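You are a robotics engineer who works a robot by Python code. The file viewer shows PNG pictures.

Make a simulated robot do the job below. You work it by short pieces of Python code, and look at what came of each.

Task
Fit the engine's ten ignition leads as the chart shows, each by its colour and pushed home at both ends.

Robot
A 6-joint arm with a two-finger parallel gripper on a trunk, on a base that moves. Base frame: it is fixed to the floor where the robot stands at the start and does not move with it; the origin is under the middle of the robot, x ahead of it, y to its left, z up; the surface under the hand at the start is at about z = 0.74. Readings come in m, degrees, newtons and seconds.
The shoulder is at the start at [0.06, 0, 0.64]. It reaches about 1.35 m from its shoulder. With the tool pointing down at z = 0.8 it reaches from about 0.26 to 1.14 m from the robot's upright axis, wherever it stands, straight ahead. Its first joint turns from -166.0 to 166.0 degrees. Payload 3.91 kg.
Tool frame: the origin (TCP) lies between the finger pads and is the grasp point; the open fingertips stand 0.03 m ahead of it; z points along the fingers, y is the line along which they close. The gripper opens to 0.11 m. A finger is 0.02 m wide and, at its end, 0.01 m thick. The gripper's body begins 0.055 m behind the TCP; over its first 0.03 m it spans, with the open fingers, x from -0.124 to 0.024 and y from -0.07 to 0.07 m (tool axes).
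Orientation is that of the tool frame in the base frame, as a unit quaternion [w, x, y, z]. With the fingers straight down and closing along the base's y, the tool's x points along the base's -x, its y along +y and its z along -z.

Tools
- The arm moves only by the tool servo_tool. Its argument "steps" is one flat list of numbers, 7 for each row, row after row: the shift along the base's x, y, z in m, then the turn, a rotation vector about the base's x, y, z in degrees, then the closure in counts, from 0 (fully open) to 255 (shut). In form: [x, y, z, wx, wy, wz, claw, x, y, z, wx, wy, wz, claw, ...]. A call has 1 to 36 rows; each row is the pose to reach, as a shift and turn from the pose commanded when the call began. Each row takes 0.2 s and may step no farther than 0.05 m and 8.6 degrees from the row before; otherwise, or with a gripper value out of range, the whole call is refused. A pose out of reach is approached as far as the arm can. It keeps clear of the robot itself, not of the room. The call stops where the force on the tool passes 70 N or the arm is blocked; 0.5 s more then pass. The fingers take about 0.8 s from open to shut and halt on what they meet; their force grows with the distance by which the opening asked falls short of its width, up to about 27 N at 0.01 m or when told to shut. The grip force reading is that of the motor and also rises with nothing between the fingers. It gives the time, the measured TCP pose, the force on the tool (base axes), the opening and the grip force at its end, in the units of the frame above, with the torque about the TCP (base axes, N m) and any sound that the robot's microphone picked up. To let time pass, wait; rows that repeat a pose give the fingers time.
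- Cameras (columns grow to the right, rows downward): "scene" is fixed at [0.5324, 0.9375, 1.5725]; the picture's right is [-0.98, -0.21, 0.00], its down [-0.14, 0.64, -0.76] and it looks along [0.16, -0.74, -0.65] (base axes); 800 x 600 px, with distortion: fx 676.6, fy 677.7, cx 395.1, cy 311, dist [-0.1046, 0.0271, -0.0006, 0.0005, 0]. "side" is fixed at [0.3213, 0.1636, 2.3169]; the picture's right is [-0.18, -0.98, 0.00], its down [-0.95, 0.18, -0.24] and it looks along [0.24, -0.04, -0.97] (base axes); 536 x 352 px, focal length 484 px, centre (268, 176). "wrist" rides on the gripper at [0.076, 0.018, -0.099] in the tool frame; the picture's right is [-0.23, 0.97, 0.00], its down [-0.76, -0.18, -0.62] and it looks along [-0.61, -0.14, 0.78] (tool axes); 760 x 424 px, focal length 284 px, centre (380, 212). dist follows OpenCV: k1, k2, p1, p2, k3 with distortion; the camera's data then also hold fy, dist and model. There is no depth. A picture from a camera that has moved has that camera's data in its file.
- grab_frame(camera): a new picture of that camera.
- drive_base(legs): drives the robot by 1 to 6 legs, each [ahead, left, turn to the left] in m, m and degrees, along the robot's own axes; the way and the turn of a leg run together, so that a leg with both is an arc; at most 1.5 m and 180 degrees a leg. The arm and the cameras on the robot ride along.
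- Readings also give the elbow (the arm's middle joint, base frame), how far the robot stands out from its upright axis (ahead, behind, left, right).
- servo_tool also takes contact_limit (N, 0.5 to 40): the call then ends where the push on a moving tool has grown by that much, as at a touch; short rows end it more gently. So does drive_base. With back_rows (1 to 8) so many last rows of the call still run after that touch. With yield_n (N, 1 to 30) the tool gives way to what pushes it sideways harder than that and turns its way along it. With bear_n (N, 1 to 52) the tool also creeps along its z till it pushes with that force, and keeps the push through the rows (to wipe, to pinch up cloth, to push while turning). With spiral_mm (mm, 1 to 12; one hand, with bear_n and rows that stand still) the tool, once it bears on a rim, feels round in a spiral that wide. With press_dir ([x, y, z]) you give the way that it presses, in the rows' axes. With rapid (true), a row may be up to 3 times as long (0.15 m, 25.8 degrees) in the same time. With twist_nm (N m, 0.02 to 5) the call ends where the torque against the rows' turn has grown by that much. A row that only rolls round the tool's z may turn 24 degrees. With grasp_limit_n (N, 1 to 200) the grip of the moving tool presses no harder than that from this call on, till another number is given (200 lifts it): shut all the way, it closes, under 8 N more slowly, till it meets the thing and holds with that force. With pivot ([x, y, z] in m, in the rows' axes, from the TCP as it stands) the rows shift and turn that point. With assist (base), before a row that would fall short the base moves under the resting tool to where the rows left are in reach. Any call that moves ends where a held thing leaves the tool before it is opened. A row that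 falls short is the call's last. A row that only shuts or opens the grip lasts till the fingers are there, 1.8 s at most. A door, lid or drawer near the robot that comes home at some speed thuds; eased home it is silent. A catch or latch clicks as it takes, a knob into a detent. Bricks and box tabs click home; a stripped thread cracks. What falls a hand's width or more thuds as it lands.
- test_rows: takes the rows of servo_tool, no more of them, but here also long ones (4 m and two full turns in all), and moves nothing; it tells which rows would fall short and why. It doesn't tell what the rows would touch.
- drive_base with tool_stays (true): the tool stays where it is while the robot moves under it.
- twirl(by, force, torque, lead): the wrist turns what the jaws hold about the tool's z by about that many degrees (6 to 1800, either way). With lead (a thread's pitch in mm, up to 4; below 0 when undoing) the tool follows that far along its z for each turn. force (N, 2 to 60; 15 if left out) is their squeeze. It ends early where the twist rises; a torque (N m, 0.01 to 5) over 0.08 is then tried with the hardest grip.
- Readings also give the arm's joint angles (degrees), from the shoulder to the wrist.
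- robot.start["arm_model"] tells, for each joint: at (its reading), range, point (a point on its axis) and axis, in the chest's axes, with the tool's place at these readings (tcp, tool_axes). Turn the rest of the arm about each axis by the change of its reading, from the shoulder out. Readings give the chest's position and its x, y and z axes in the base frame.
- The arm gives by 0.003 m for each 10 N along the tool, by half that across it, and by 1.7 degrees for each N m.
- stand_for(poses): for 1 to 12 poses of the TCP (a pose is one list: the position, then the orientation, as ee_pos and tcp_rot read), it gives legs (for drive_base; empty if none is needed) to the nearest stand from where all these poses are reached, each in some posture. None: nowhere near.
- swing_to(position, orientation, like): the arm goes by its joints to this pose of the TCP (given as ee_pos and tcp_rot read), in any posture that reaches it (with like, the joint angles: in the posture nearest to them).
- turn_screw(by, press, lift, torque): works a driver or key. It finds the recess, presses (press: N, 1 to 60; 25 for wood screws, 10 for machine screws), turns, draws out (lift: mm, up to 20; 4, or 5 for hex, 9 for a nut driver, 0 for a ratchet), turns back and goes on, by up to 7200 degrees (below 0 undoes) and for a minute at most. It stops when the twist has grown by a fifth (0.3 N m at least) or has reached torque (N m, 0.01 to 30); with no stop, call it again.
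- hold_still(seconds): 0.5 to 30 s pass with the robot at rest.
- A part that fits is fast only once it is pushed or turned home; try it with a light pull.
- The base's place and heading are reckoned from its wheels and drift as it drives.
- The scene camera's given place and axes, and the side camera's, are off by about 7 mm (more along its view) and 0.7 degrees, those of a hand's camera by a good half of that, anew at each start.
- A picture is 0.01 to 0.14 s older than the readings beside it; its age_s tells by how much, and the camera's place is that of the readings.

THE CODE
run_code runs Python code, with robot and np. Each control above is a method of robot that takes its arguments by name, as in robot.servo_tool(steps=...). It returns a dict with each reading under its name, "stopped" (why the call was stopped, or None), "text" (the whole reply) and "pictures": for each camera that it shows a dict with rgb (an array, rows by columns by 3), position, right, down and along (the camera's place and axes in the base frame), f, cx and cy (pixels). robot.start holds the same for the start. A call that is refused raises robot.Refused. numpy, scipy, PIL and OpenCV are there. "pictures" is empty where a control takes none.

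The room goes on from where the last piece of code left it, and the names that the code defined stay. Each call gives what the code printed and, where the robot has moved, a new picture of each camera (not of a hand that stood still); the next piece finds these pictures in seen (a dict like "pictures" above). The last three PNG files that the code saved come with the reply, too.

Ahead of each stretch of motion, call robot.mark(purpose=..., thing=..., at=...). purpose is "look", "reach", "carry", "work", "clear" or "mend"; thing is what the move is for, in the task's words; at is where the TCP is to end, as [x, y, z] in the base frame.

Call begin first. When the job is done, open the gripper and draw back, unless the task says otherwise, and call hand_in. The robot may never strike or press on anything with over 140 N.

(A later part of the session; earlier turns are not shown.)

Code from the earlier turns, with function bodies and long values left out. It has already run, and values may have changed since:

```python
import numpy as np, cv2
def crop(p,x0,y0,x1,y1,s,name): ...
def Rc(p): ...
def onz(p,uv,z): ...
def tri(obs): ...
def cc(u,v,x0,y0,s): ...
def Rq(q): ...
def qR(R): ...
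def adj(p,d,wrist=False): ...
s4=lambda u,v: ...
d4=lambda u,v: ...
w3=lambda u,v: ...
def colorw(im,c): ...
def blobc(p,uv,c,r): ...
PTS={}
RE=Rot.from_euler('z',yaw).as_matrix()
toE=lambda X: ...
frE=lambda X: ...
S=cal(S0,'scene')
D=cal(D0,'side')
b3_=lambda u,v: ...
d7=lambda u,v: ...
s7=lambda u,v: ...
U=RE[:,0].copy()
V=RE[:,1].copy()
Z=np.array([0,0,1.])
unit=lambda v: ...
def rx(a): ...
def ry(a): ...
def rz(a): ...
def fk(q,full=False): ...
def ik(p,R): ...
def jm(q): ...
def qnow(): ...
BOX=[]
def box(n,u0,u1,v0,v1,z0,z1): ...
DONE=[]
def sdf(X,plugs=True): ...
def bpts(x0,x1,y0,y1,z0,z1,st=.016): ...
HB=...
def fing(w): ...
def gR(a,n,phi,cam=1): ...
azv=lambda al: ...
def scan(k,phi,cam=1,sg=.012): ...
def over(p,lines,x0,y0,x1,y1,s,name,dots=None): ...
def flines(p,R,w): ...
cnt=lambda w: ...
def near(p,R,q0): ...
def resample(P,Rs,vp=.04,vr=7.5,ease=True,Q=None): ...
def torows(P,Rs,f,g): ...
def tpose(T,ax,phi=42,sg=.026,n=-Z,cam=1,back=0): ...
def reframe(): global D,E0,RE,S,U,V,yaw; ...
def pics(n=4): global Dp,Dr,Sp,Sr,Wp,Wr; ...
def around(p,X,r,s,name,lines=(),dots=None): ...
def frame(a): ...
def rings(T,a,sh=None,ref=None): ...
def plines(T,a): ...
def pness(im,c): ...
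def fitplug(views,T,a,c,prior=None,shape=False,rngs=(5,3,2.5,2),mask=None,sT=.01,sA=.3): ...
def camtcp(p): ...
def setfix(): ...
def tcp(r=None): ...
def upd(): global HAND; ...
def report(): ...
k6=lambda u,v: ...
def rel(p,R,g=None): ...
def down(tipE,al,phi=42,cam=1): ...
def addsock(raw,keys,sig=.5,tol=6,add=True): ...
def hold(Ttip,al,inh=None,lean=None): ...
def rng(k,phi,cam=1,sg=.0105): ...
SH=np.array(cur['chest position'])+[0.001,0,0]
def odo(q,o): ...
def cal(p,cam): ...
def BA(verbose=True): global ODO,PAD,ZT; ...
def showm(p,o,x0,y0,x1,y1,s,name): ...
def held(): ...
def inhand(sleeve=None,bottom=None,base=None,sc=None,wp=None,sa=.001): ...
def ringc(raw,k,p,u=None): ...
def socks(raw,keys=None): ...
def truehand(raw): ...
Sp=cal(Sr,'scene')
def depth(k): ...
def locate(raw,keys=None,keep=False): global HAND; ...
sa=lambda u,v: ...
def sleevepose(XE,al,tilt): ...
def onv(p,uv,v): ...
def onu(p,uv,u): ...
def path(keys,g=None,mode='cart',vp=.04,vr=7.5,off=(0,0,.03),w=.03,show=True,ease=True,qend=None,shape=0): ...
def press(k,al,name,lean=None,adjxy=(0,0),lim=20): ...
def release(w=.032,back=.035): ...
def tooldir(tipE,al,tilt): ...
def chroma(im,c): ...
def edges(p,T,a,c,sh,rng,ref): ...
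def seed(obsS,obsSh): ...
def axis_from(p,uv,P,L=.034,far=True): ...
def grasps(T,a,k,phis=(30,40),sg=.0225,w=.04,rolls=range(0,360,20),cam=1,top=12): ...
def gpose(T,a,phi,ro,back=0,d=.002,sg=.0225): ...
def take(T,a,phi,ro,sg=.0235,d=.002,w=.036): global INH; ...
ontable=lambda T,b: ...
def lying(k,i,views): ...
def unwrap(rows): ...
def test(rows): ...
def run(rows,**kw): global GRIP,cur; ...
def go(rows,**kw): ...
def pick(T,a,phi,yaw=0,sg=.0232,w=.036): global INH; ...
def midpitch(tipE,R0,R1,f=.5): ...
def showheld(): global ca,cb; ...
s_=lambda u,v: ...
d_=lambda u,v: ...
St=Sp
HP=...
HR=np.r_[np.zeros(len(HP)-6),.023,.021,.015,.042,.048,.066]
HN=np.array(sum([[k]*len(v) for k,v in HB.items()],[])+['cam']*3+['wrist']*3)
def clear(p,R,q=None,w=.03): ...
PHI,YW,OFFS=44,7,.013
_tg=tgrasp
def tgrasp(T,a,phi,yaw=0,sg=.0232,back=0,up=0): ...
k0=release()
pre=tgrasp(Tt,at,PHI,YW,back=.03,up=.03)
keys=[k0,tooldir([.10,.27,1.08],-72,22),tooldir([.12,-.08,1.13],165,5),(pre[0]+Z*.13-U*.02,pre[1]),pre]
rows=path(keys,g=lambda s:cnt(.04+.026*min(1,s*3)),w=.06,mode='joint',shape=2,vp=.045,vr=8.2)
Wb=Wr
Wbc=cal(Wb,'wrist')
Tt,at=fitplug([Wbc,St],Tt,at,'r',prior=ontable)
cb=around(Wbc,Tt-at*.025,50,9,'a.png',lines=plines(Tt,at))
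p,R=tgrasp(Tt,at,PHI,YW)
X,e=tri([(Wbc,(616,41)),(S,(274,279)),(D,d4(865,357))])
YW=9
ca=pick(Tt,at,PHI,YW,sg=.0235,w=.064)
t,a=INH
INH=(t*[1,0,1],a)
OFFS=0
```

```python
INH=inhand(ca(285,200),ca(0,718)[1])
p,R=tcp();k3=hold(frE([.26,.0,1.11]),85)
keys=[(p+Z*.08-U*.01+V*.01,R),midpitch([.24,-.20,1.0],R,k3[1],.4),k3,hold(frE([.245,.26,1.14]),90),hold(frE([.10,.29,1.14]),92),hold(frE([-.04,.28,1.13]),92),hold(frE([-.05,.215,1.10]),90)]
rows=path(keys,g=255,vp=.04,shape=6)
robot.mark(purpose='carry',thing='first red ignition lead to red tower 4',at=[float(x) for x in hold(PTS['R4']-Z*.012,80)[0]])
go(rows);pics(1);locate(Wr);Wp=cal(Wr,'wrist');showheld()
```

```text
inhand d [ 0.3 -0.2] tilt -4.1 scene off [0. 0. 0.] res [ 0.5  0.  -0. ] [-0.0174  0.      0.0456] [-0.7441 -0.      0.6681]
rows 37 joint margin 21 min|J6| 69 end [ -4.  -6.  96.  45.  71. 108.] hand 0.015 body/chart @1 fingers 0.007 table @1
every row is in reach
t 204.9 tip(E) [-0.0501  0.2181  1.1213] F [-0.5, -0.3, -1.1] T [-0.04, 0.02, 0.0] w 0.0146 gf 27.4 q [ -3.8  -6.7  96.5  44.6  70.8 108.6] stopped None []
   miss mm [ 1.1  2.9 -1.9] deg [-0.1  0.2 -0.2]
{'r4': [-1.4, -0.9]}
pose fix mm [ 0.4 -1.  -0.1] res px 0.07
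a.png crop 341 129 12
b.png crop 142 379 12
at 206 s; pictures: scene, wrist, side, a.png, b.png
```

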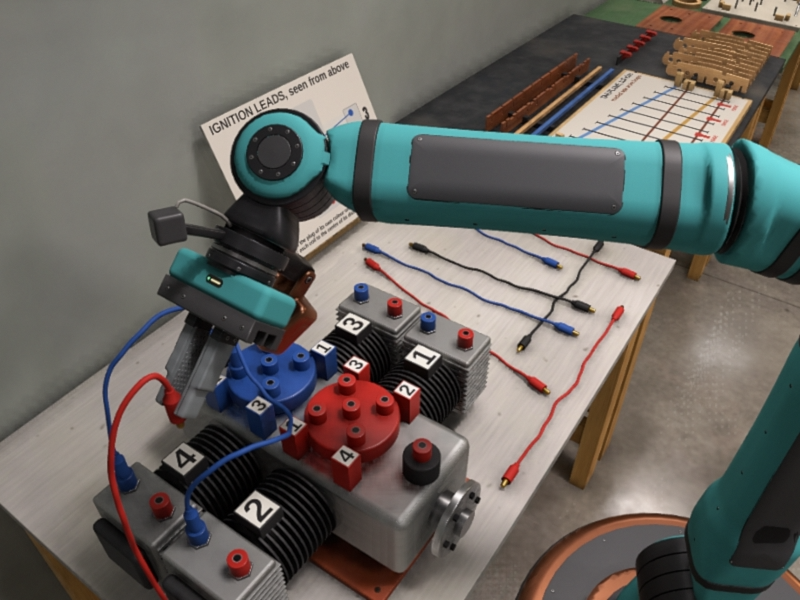

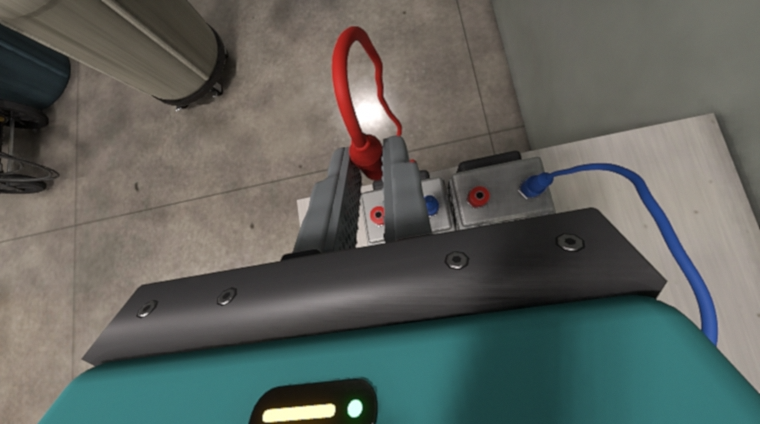

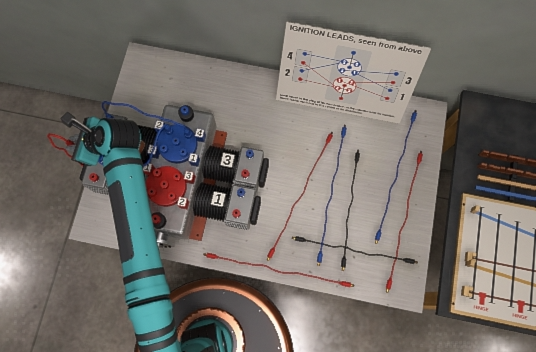

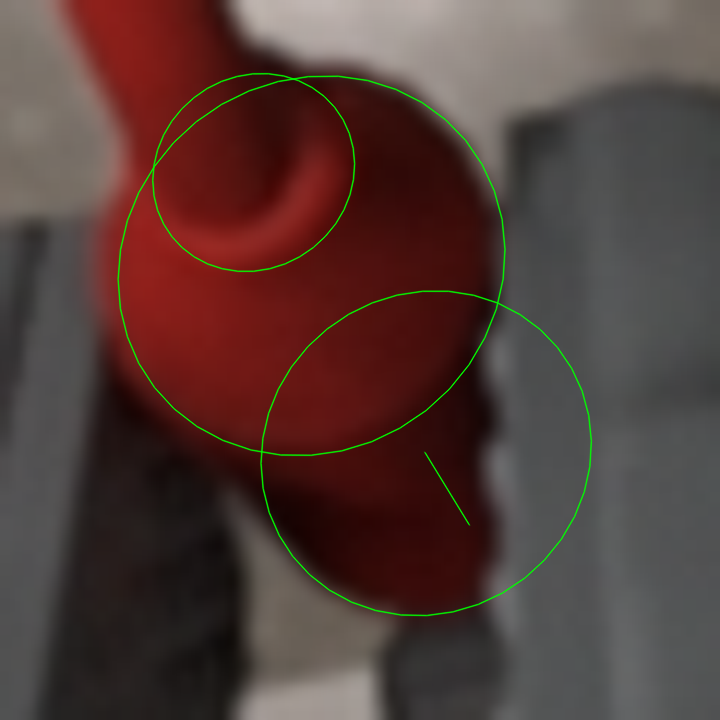

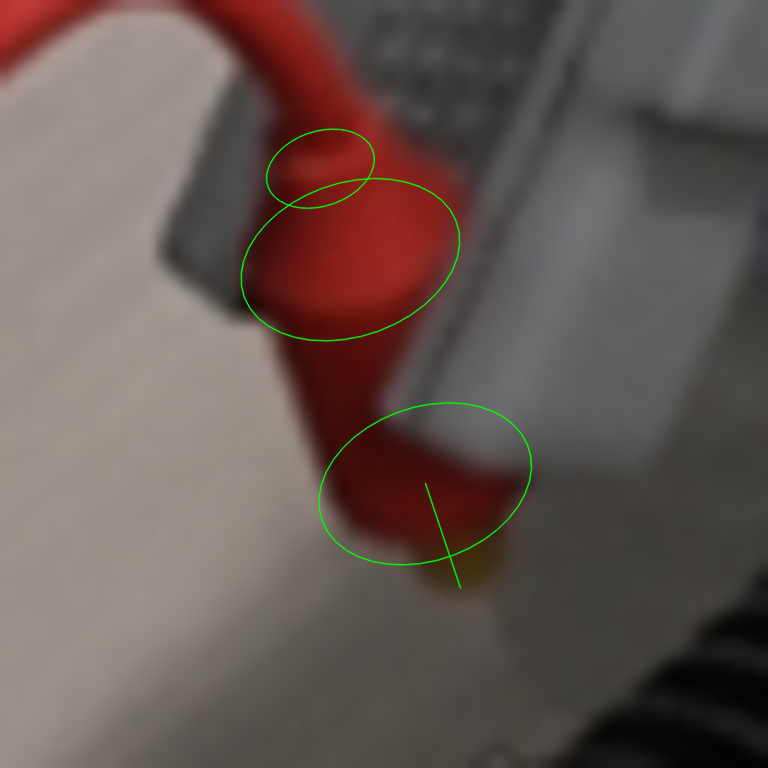

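```python
INH=inhand(ca(243,160),ca(0,620)[1],sc=[(Sp,.046,cb(322,142)),(Sp,.012,cb(428,468)),(Sp,0,cb(463,578))],sa=.003)
keys=[hold(frE([-.062,.13,1.06]),88),hold(frE([-.09,.055,.995]),84),hold(PTS['R4']+Z*.014,82)]
rows=path(keys,g=255,vp=.02,shape=4);go(rows);pics(3);locate(Wr);Wp=cal(Wr,'wrist');depth('R4');showheld()
```

```text
inhand d [-0.8 -2.6] tilt 0.1 scene off [-0.4  0.2 -0. ] res [-0.2  0.8 -0.6  0.2  1.3 -0.1 -0.4 -0.1 -1.1] [-0.0159  0.      0.0432] [-0.743  -0.      0.6693]
rows 16 joint margin 26 min|J6| 70 end [ 16. -18. 121.  50.  70.  90.] hand 0.034 copper/post @16 fingers 0.028 R4 @16
every row is in reach
t 211.6 tip(E) [-0.0984  0.0295  0.98  ] F [0.6, 0.3, 0.1] T [0.0, 0.02, 0.02] w 0.0146 gf 27.4 q [ 15.7 -18.  121.1  49.6  70.7  89.7] stopped None []
   miss mm [-1.1 -0.5  1.2] deg [0.  0.2 0.3]
{'BC': [-0.9, 1.7], 'B1': [-1.3, 2.3], 'B3': [-1.2, 1.4], 'R1': [-2.0, 1.6], 'RC': [-2.2, 1.8]}
pose fix mm [ 1.8  0.1 -1. ] res px 0.14
depth -14.2 mm, off [ 0.4 -0.4]
a.png crop 340 128 12
b.png crop 322 377 12
at 212 s; pictures: scene, wrist, side, a.png, b.png
```

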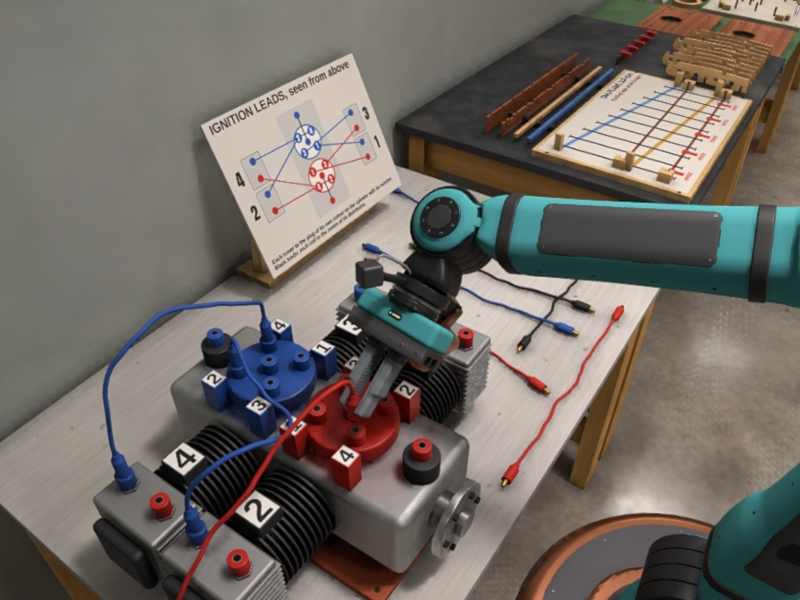

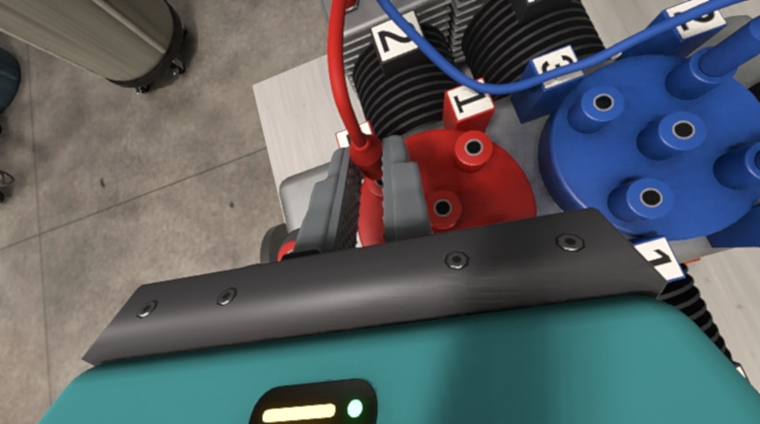

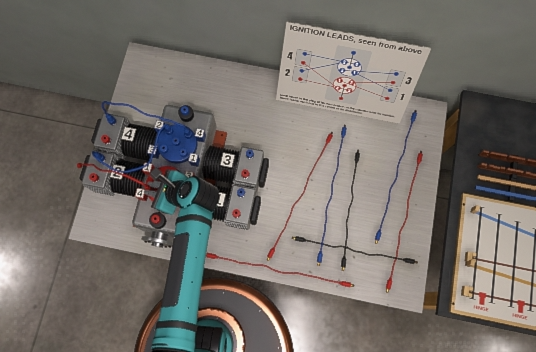

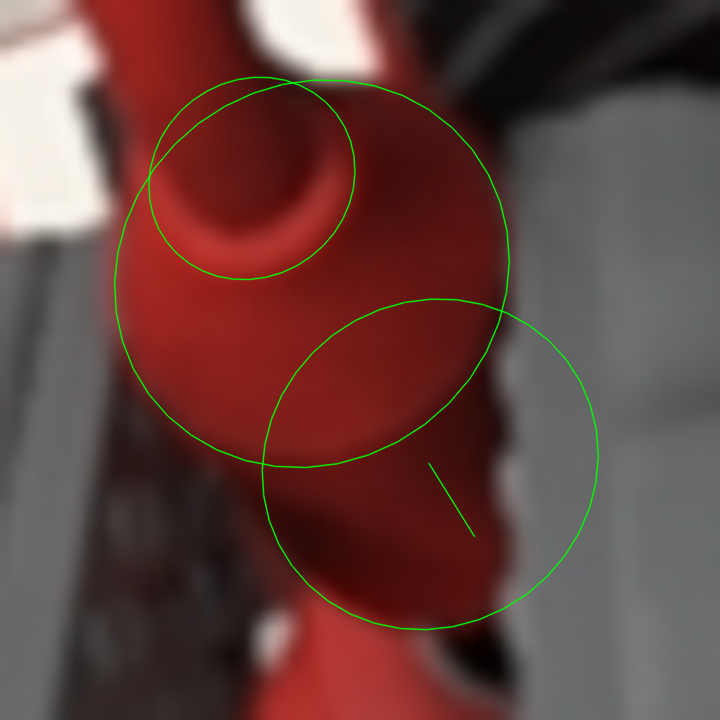

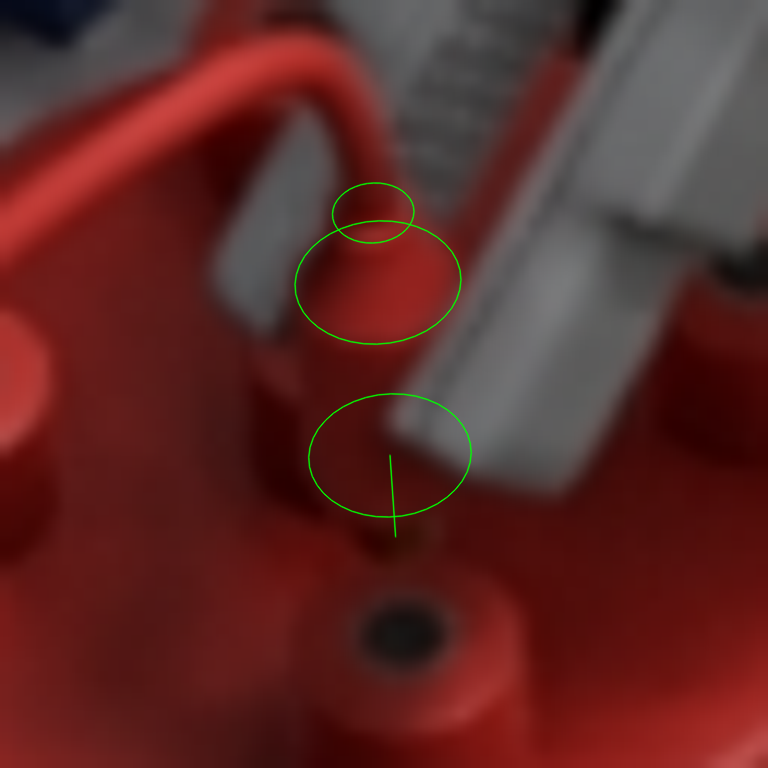

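```python
ok=press('R4',82,'red lead in red tower 4');pics(6)
if ok: DONE.append('R4')
crop(Sr,120,400,380,600,4,'a.png');crop(Dr,65,140,125,195,16,'b.png')
```

```text
t 213.8 tip(E) [-0.0976  0.0302  0.9527] F [1.5, 3.2, 16.1] T [0.34, -0.14, 0.02] w 0.0146 gf 27.4 q [ 16.1 -17.8 124.1  51.5  68.4  86.6] stopped None ['heard: snap']
   miss mm [-0.7 -0.3  5.5] deg [ 0.7 -0.7 -0.3]
depth 12.1 mm, off [-0.1  0.2]
t 214.5 tip(E) [-0.0971  0.0313  0.9554] F [-1.2, 0.4, -7.3] T [-0.13, 0.13, 0.02] w 0.0146 gf 27.1 q [ 15.8 -17.9 123.8  50.5  68.5  87.5] stopped None []
   miss mm [ 1.2  1.  -5.8] deg [-0.7  0.6  0.2]
depth 9.5 mm, off [0.6 0.8]
HOME
at 215 s; pictures: scene, wrist, side, a.png, b.png
```

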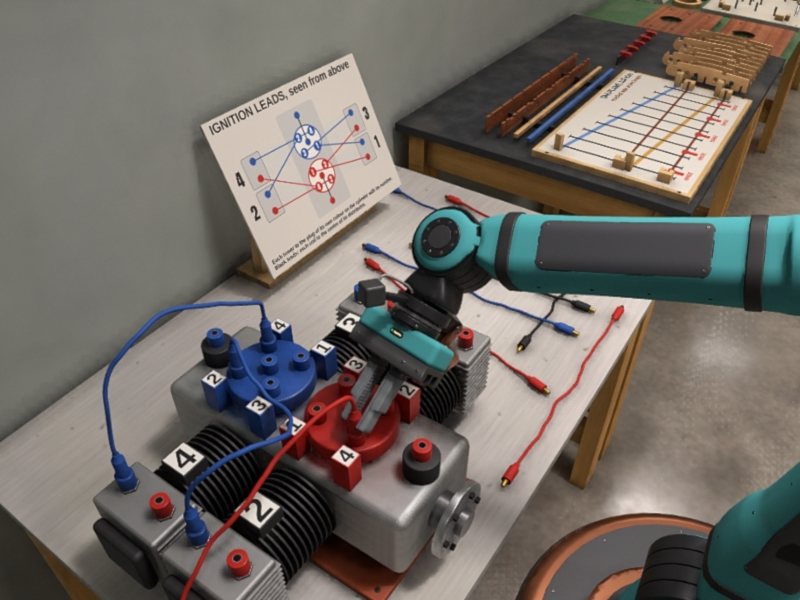

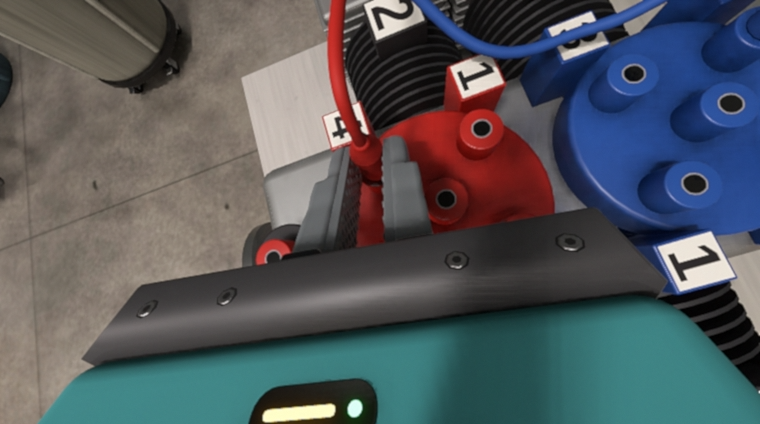

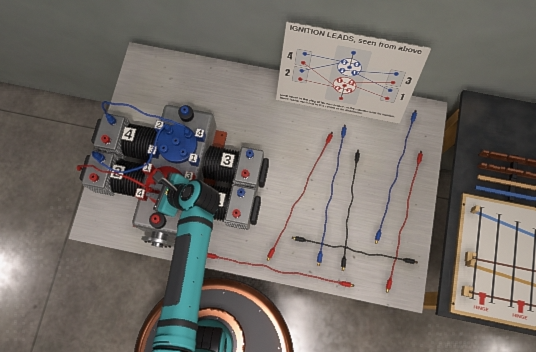

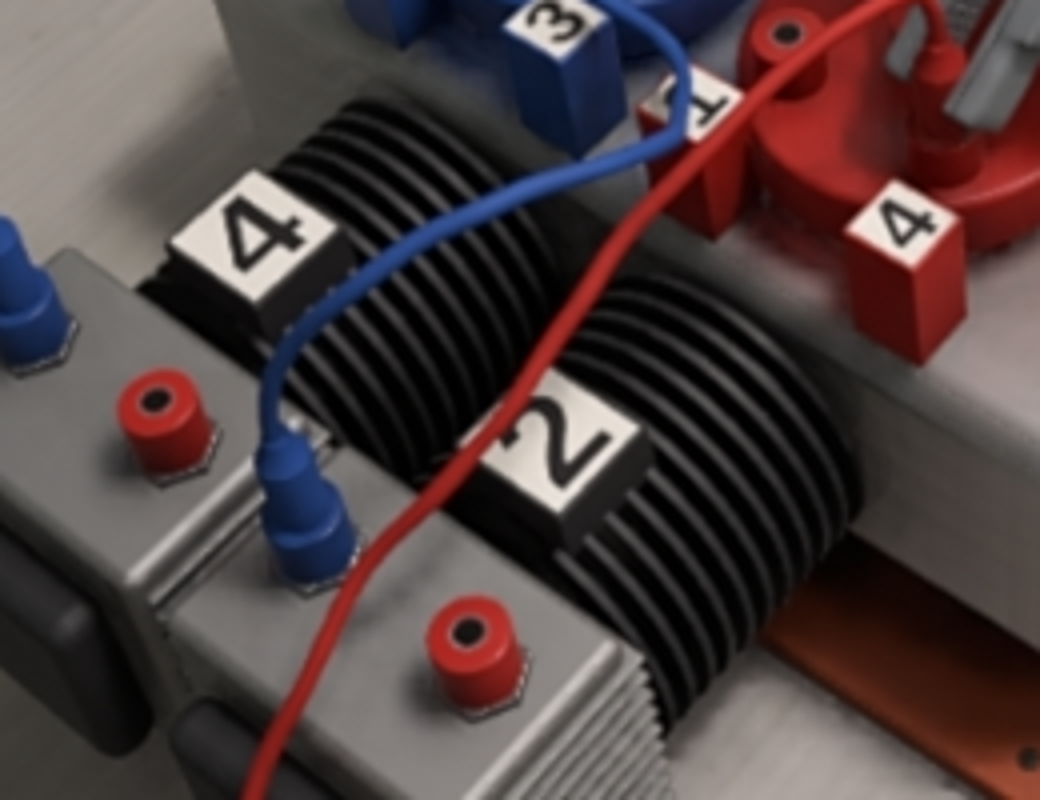

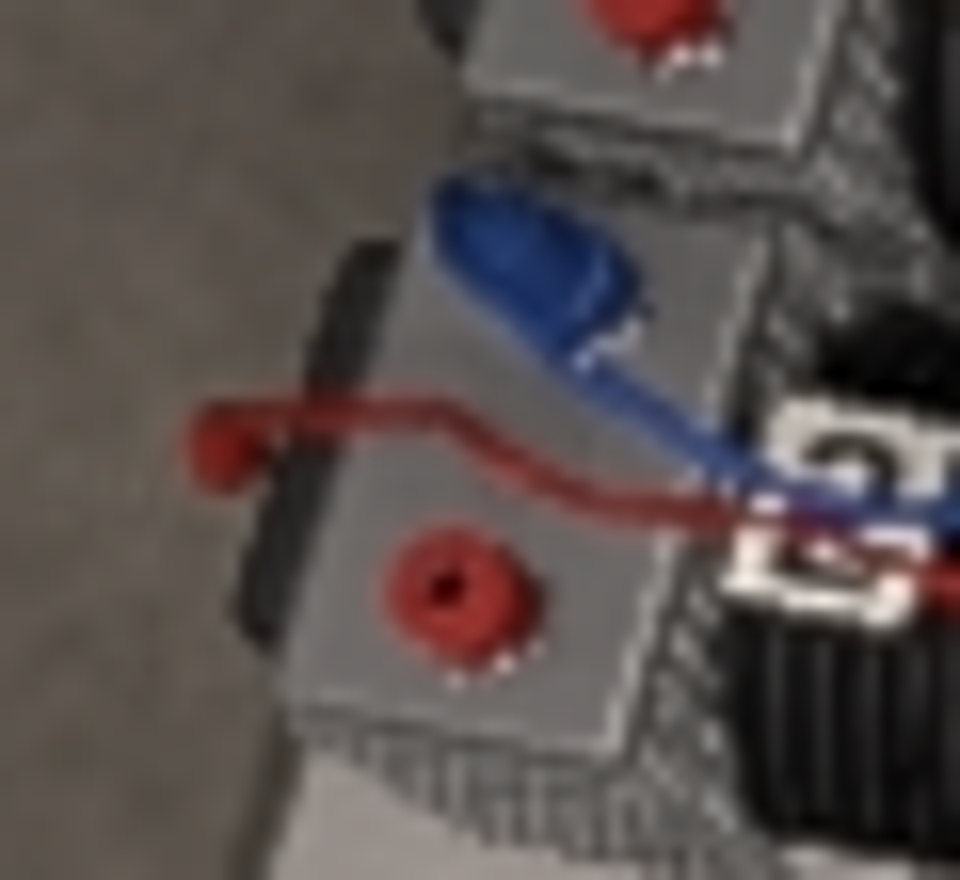

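```python
Dt=Dp;uvD=cc(226,452,65,140,16);X=onz(Dp,uvD,.795);print(toE(X))
def press(k,al,name,lean=None,adjxy=(0,0),lim=20):
    pin,Rin=hold(PTS[k]+[adjxy[0],adjxy[1],0],al);h0=(held()[0]-PTS[k])[2]
    robot.mark(purpose='work',thing='press the %s home'%name,at=[float(x) for x in pin-Z*.012])
    hs=[h for h in np.arange(.04,.004,-.005) if h<h0-.003]+[.002,-.001,-.004,-.007,-.010,-.013,-.0155,-.018]
    r=run([rel(pin+Z*h,Rin) for h in hs],contact_limit=lim);ok='snap' in r['text'];depth(k)
    if ok:
        f=r['ft_force'][2];up=max(f,0)/2700+.0017
        r=run([[0,0,up*.6,0,0,0,255],[0,0,up,0,0,0,255],[0,0,up,0,0,0,255]]);depth(k)
        ok=r['ft_force'][2]<-2 and 'pop' not in r['text']
    print('HOME' if ok else 'NOT HOME')
    if ok: DONE.append(k)
    return ok
k0=release();xe=toE(X)
keys=[k0,tooldir([-.10,.03,1.07],100,35),tooldir([-.07,.27,1.04],170,8),tooldir([xe[0]-.005,.36,.905],205,0)]
rows=path(keys,g=cnt(.045),w=.045,shape=2,vp=.045,vr=8.2)
robot.mark(purpose='reach',thing='free end of the red lead of tower 4',at=[float(x) for x in X])
go(rows);pics(3);Wa=Wr;locate(Wr);Wac=cal(Wa,'wrist')
ca=around(Wac,X,60,8,'a.png',dots=[X]);around(Sp,PTS['R4']+Z*.01,30,12,'b.png',lines=plines(PTS['R4']-Z*.012,-Z))
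```

```text
[-0.0448  0.3227  0.795 ]
t 215.2 tip(E) [-0.0979  0.0309  0.954 ] F [-0.2, -0.5, -0.6] T [-0.03, -0.03, 0.0] w 0.0324 gf 0.0 q [ 15.7 -18.  123.7  50.5  68.3  87.4] stopped None []
   miss mm [-1.   0.   0.6] deg [-0.1 -0.2 -0. ]
rows 19 joint margin 20 min|J6| 71 end [-27.  13.  89.   0.  78.  24.] hand 0.037 copper/post @1 fingers 0.014 plugR4 @1
every row is in reach
t 220.3 tip(E) [-0.0477  0.3583  0.9057] F [-0.6, -0.8, -0.1] T [-0.02, 0.01, 0.01] w 0.0453 gf 0.1 q [-26.8  12.7  88.7  -0.1  78.6  24.6] stopped None []
   miss mm [ 1.4 -2.3  0.7] deg [-0.1  0.2 -0.3]
{'r4': [0.9, -0.6]}
pose fix mm [ 0.  -0.3  0.3] res px 0.01
a.png crop 272 30 8
b.png crop 325 394 12
at 220 s; pictures: scene, wrist, side, a.png, b.png
```

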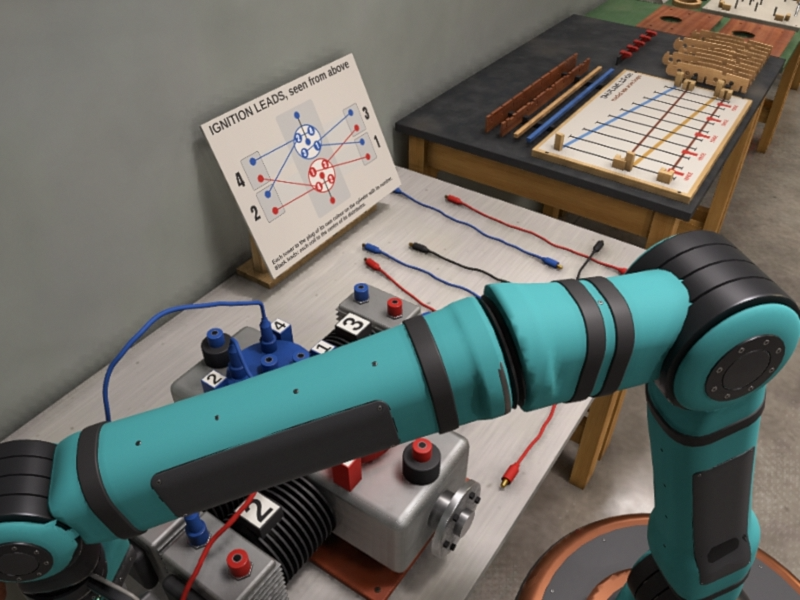

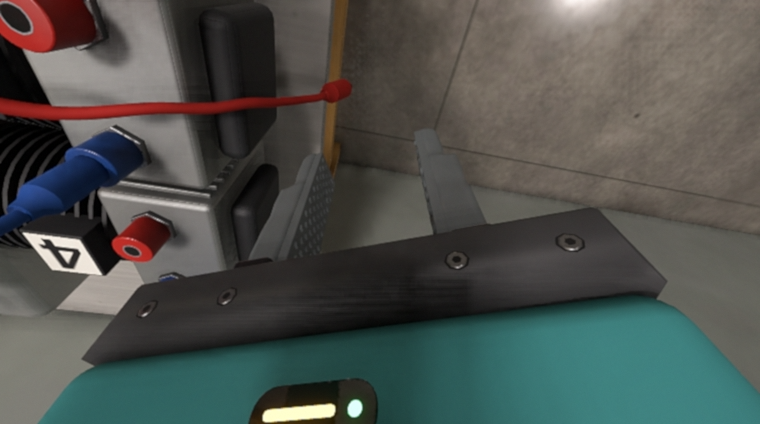

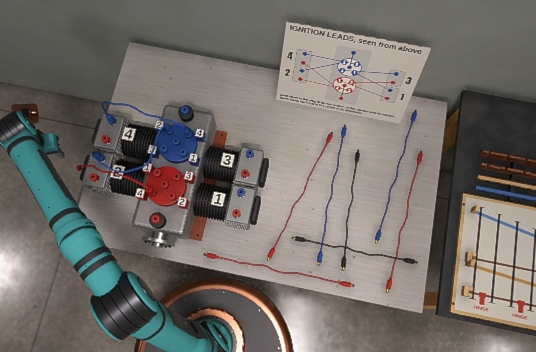

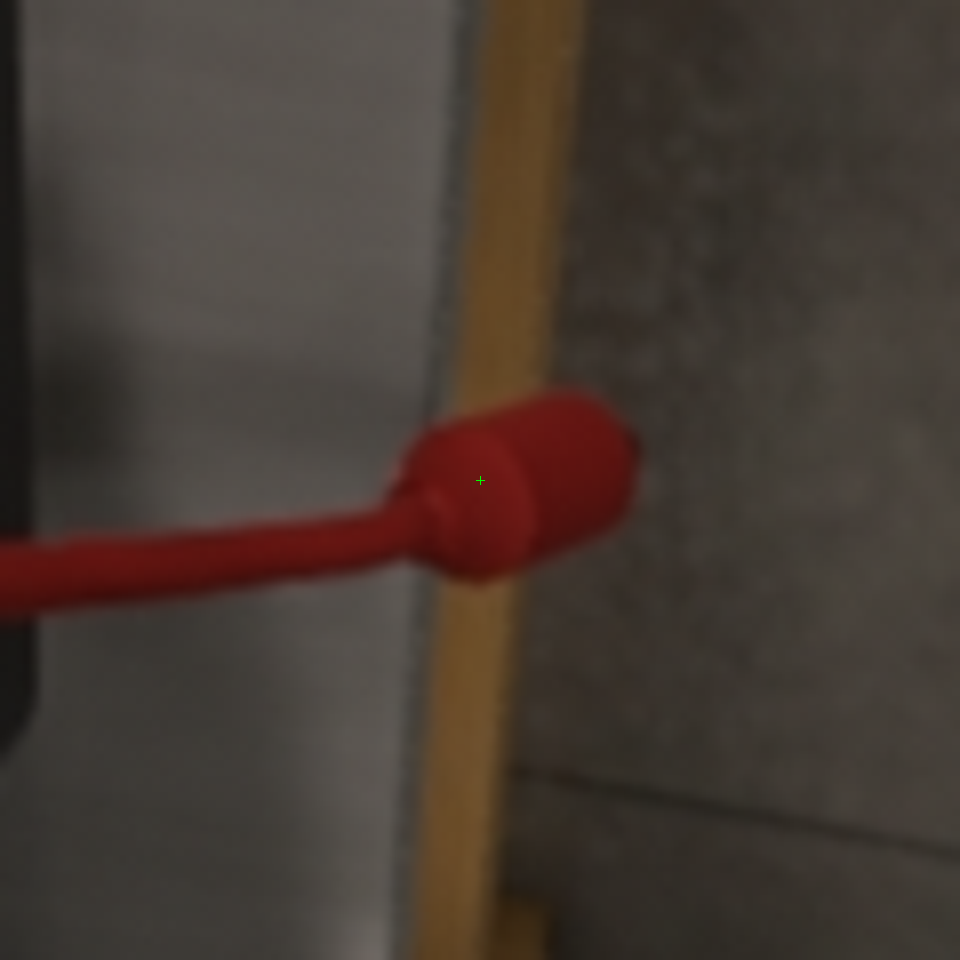

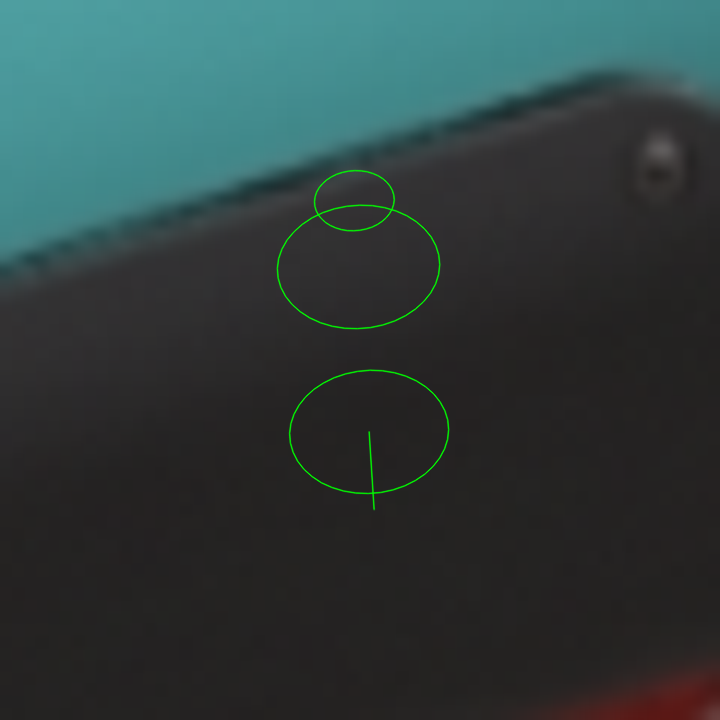

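```python
C=tri([(Wac,ca(470,500)),(Dt,uvD)])[0];ax=axis_from(Wac,ca(570,463),C,.0245);print(toE(C),ax@RE)
Tt,at=fitplug([Wac,Dt],C+ax*.0365,ax,'r')
rows=path([gpose(Tt,at,40,272,.04)],g=cnt(.045),w=.045);go(rows);pics(3);Wb=Wr;locate(Wb);Wbc=cal(Wb,'wrist')
Tt,at=fitplug([Wac,Wbc],Tt,at,'r')
around(Wac,Tt-at*.025,35,10,'a.png',lines=plines(Tt,at));cb=around(Wbc,Tt-at*.025,35,10,'b.png',lines=plines(Tt,at))
```

```text
[-0.0443  0.322   0.7974] [ 0.0822  0.3299 -0.9404]
fit n [47, 16] rms px 0.28 tip [-0.0412  0.3342  0.7626] axis [ 0.0419  0.3358 -0.941 ] 
rows 11 joint margin 30 min|J6| 79 end [-31.  19.  91. -15.  84. -35.] hand 0.074 cam/plugb2 @11 fingers 0.044 cover2 @5
every row is in reach
t 223.0 tip(E) [-0.0456  0.339   0.8189] F [0.2, -0.8, 0.7] T [0.02, 0.01, 0.01] w 0.0453 gf 0.0 q [-30.5  18.3  91.6 -15.1  84.1 -35.2] stopped None []
   miss mm [-0.7  0.6 -1.6] deg [0.2 0.1 0.2]
{}
fit n [47, 66] rms px 0.40 tip [-0.0418  0.3338  0.7636] axis [ 0.041   0.337  -0.9406] 
a.png crop 301 55 10
b.png crop 336 95 10
at 223 s; pictures: scene, wrist, side, a.png, b.png
```

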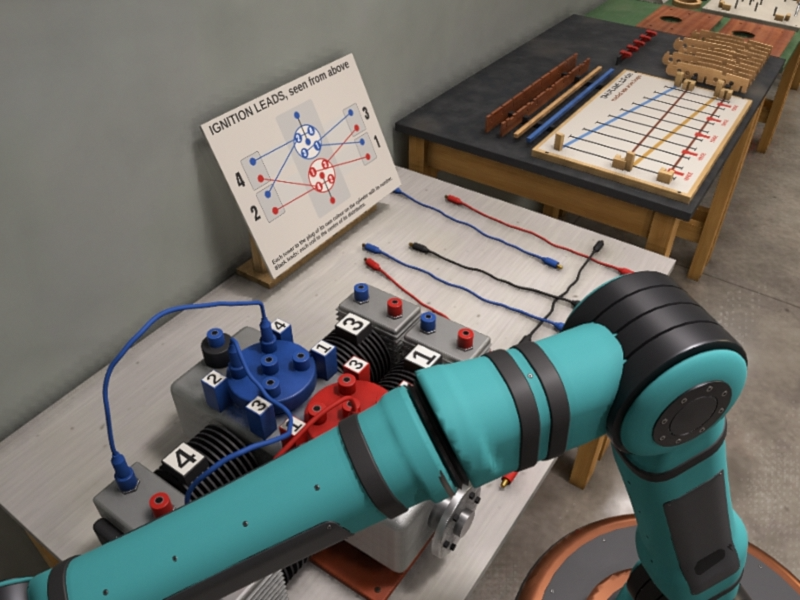

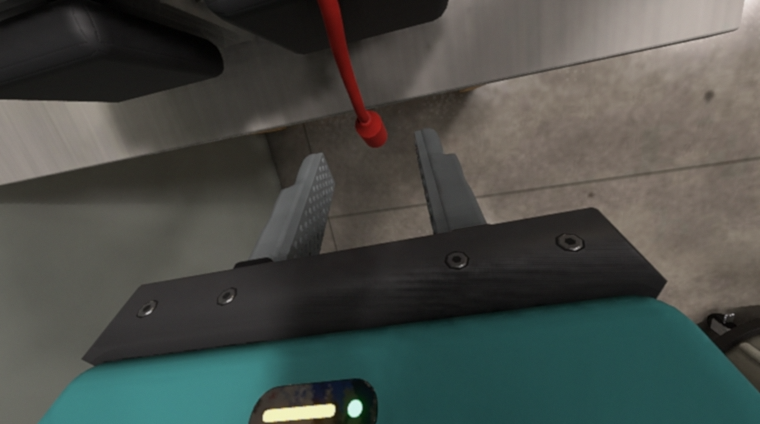

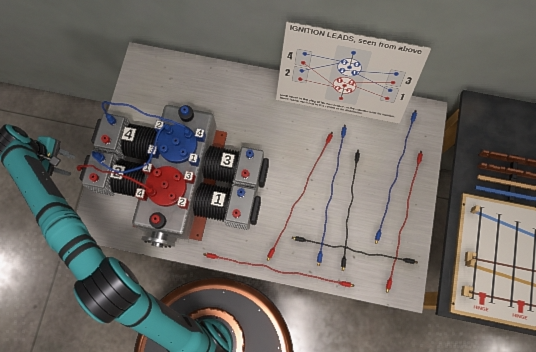

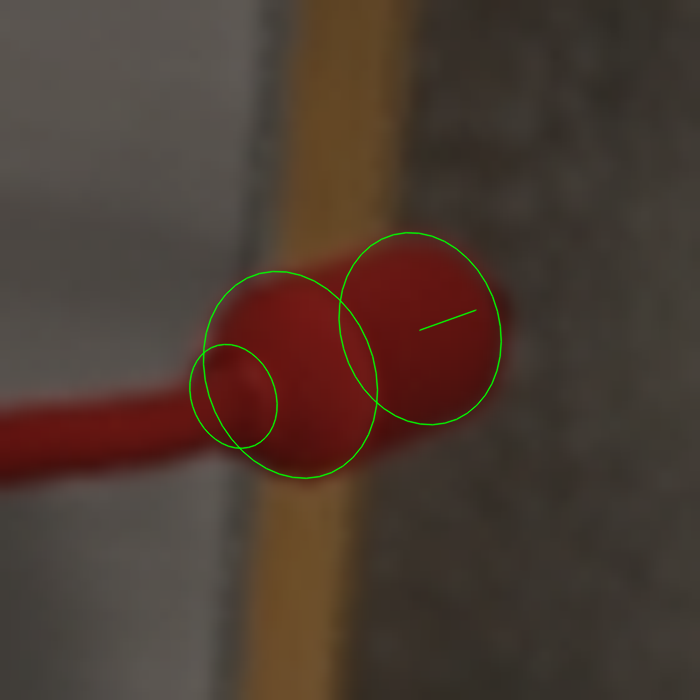

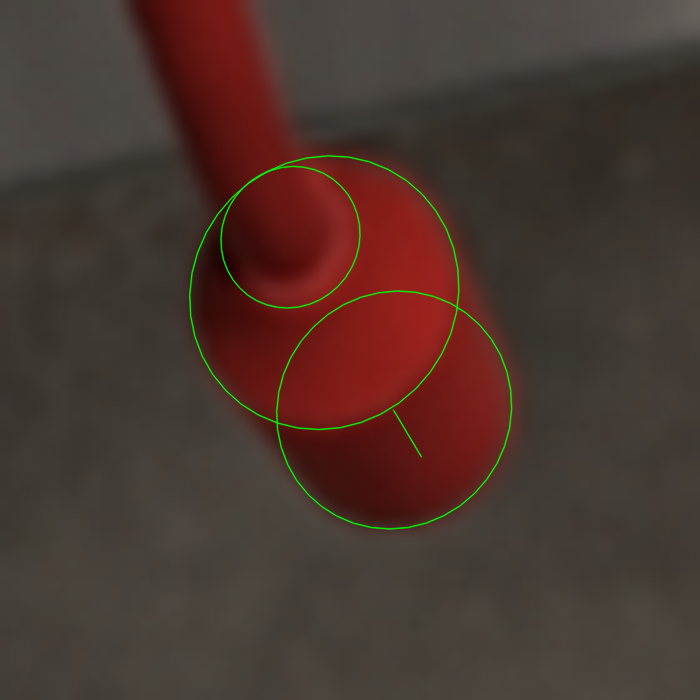

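```python
ca=take(Tt,at,40,272,sg=.022)
```

```text
rows 4 joint margin 32 min|J6| 80 end [-30.  19.  95. -16.  80. -35.] hand 0.039 cam/head2 @4 fingers 0.035 cover2 @4
t 224.6 tip(E) [-0.0452  0.3252  0.7855] F [-1.1, -0.1, 1.1] T [0.0, 0.02, 0.02] w 0.0153 gf 26.7 q [-29.8  18.4  95.4 -15.5  80.1 -34.4] stopped None []
   miss mm [-2.2  1.5  1.9] deg [ 0.  -0.1 -0.2]
a.png crop 342 132 14
at 225 s; pictures: scene, wrist, side, a.png
```

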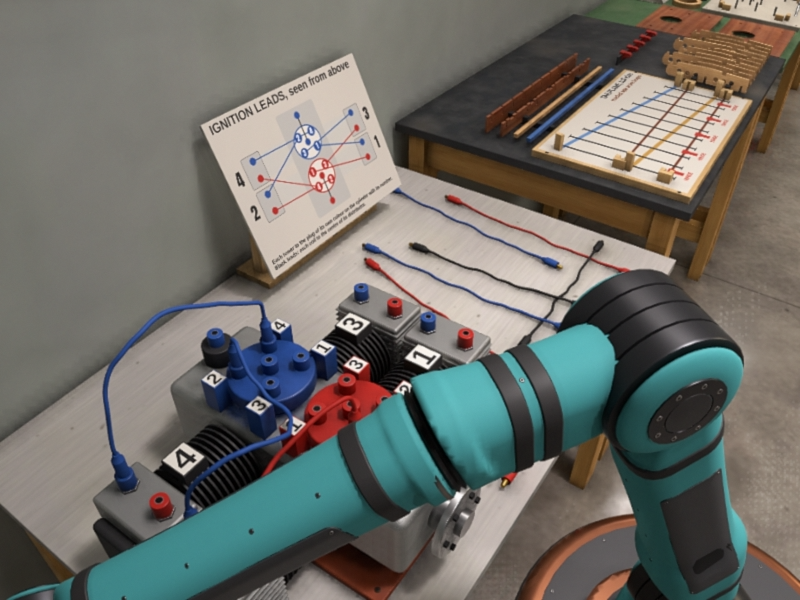

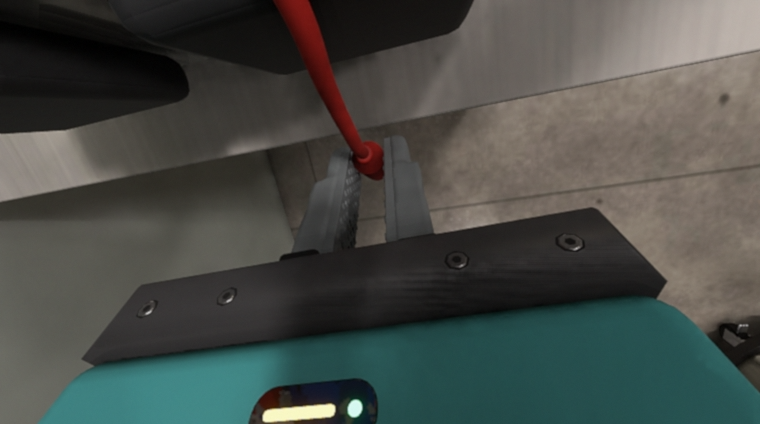

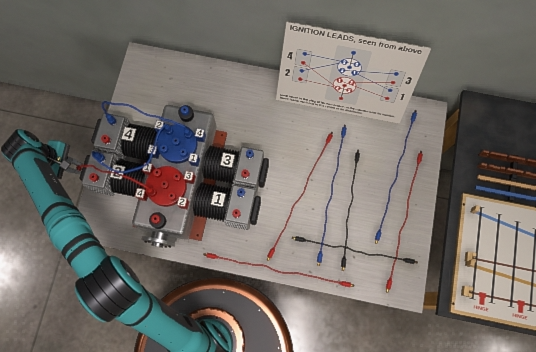

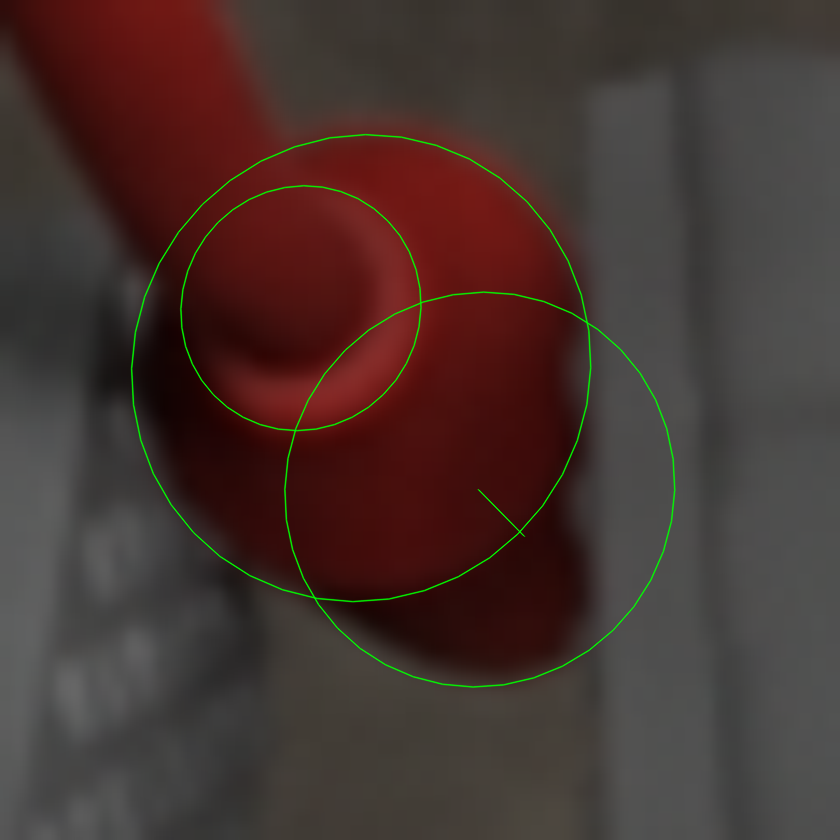

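```python
INH=inhand(ca(305,302),ca(0,675)[1],base=(INH[0]+INH[1]*.0015,INH[1]))
p,R=tcp();out=lambda d:-Z*np.cos(np.radians(d))+V*np.sin(np.radians(d))
keys=[(p+Z*.08+V*.005,R),hold(frE([-.045,.315,1.0]),-88,lean=out(20)),hold(frE([-.005,.28,1.055]),-88,lean=out(14)),hold(frE([.04,.25,1.02]),-86,lean=out(6)),hold(PTS['r4']+Z*.045+V*.004,-84),hold(PTS['r4']+Z*.018,-84)]
rows=path(keys,g=255,vp=.03,shape=2)
robot.mark(purpose='carry',thing="red lead's free end to cylinder 4's red plug",at=[float(x) for x in hold(PTS['r4']-Z*.012,-84)[0]])
go(rows);pics(3);locate(Wr);Wp=cal(Wr,'wrist');depth('r4');showheld()
```

```text
inhand d [ 0.6 -0. ] tilt 0.2 scene off [0. 0. 0.] res [ 0.1 -0.   0. ] [-0.0161 -0.      0.0471] [-0.6395 -0.      0.7688]
rows 17 joint margin 2 min|J6| 82 end [-23.  19.  81. -31. 106. -52.] hand 0.054 cam/r2 @1 fingers 0.027 plugb2 @17
every row is in reach
t 228.6 tip(E) [0.043  0.22   0.9549] F [-0.6, 0.2, -0.8] T [0.02, 0.03, 0.03] w 0.0153 gf 26.9 q [-23.2  18.4  81.4 -30.8 105.5 -52.1] stopped None []
   miss mm [ 2.7 -1.  -0.9] deg [-0.3  0.1  0.1]
{'r2': [-2.5, -0.3]}
pose fix mm [-0.8  0.7  0.3] res px 0.04
depth -17.4 mm, off [ 1.9 -0.5]
a.png crop 342 132 12
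b.png crop 117 446 12
at 229 s; pictures: scene, wrist, side, a.png, b.png
```

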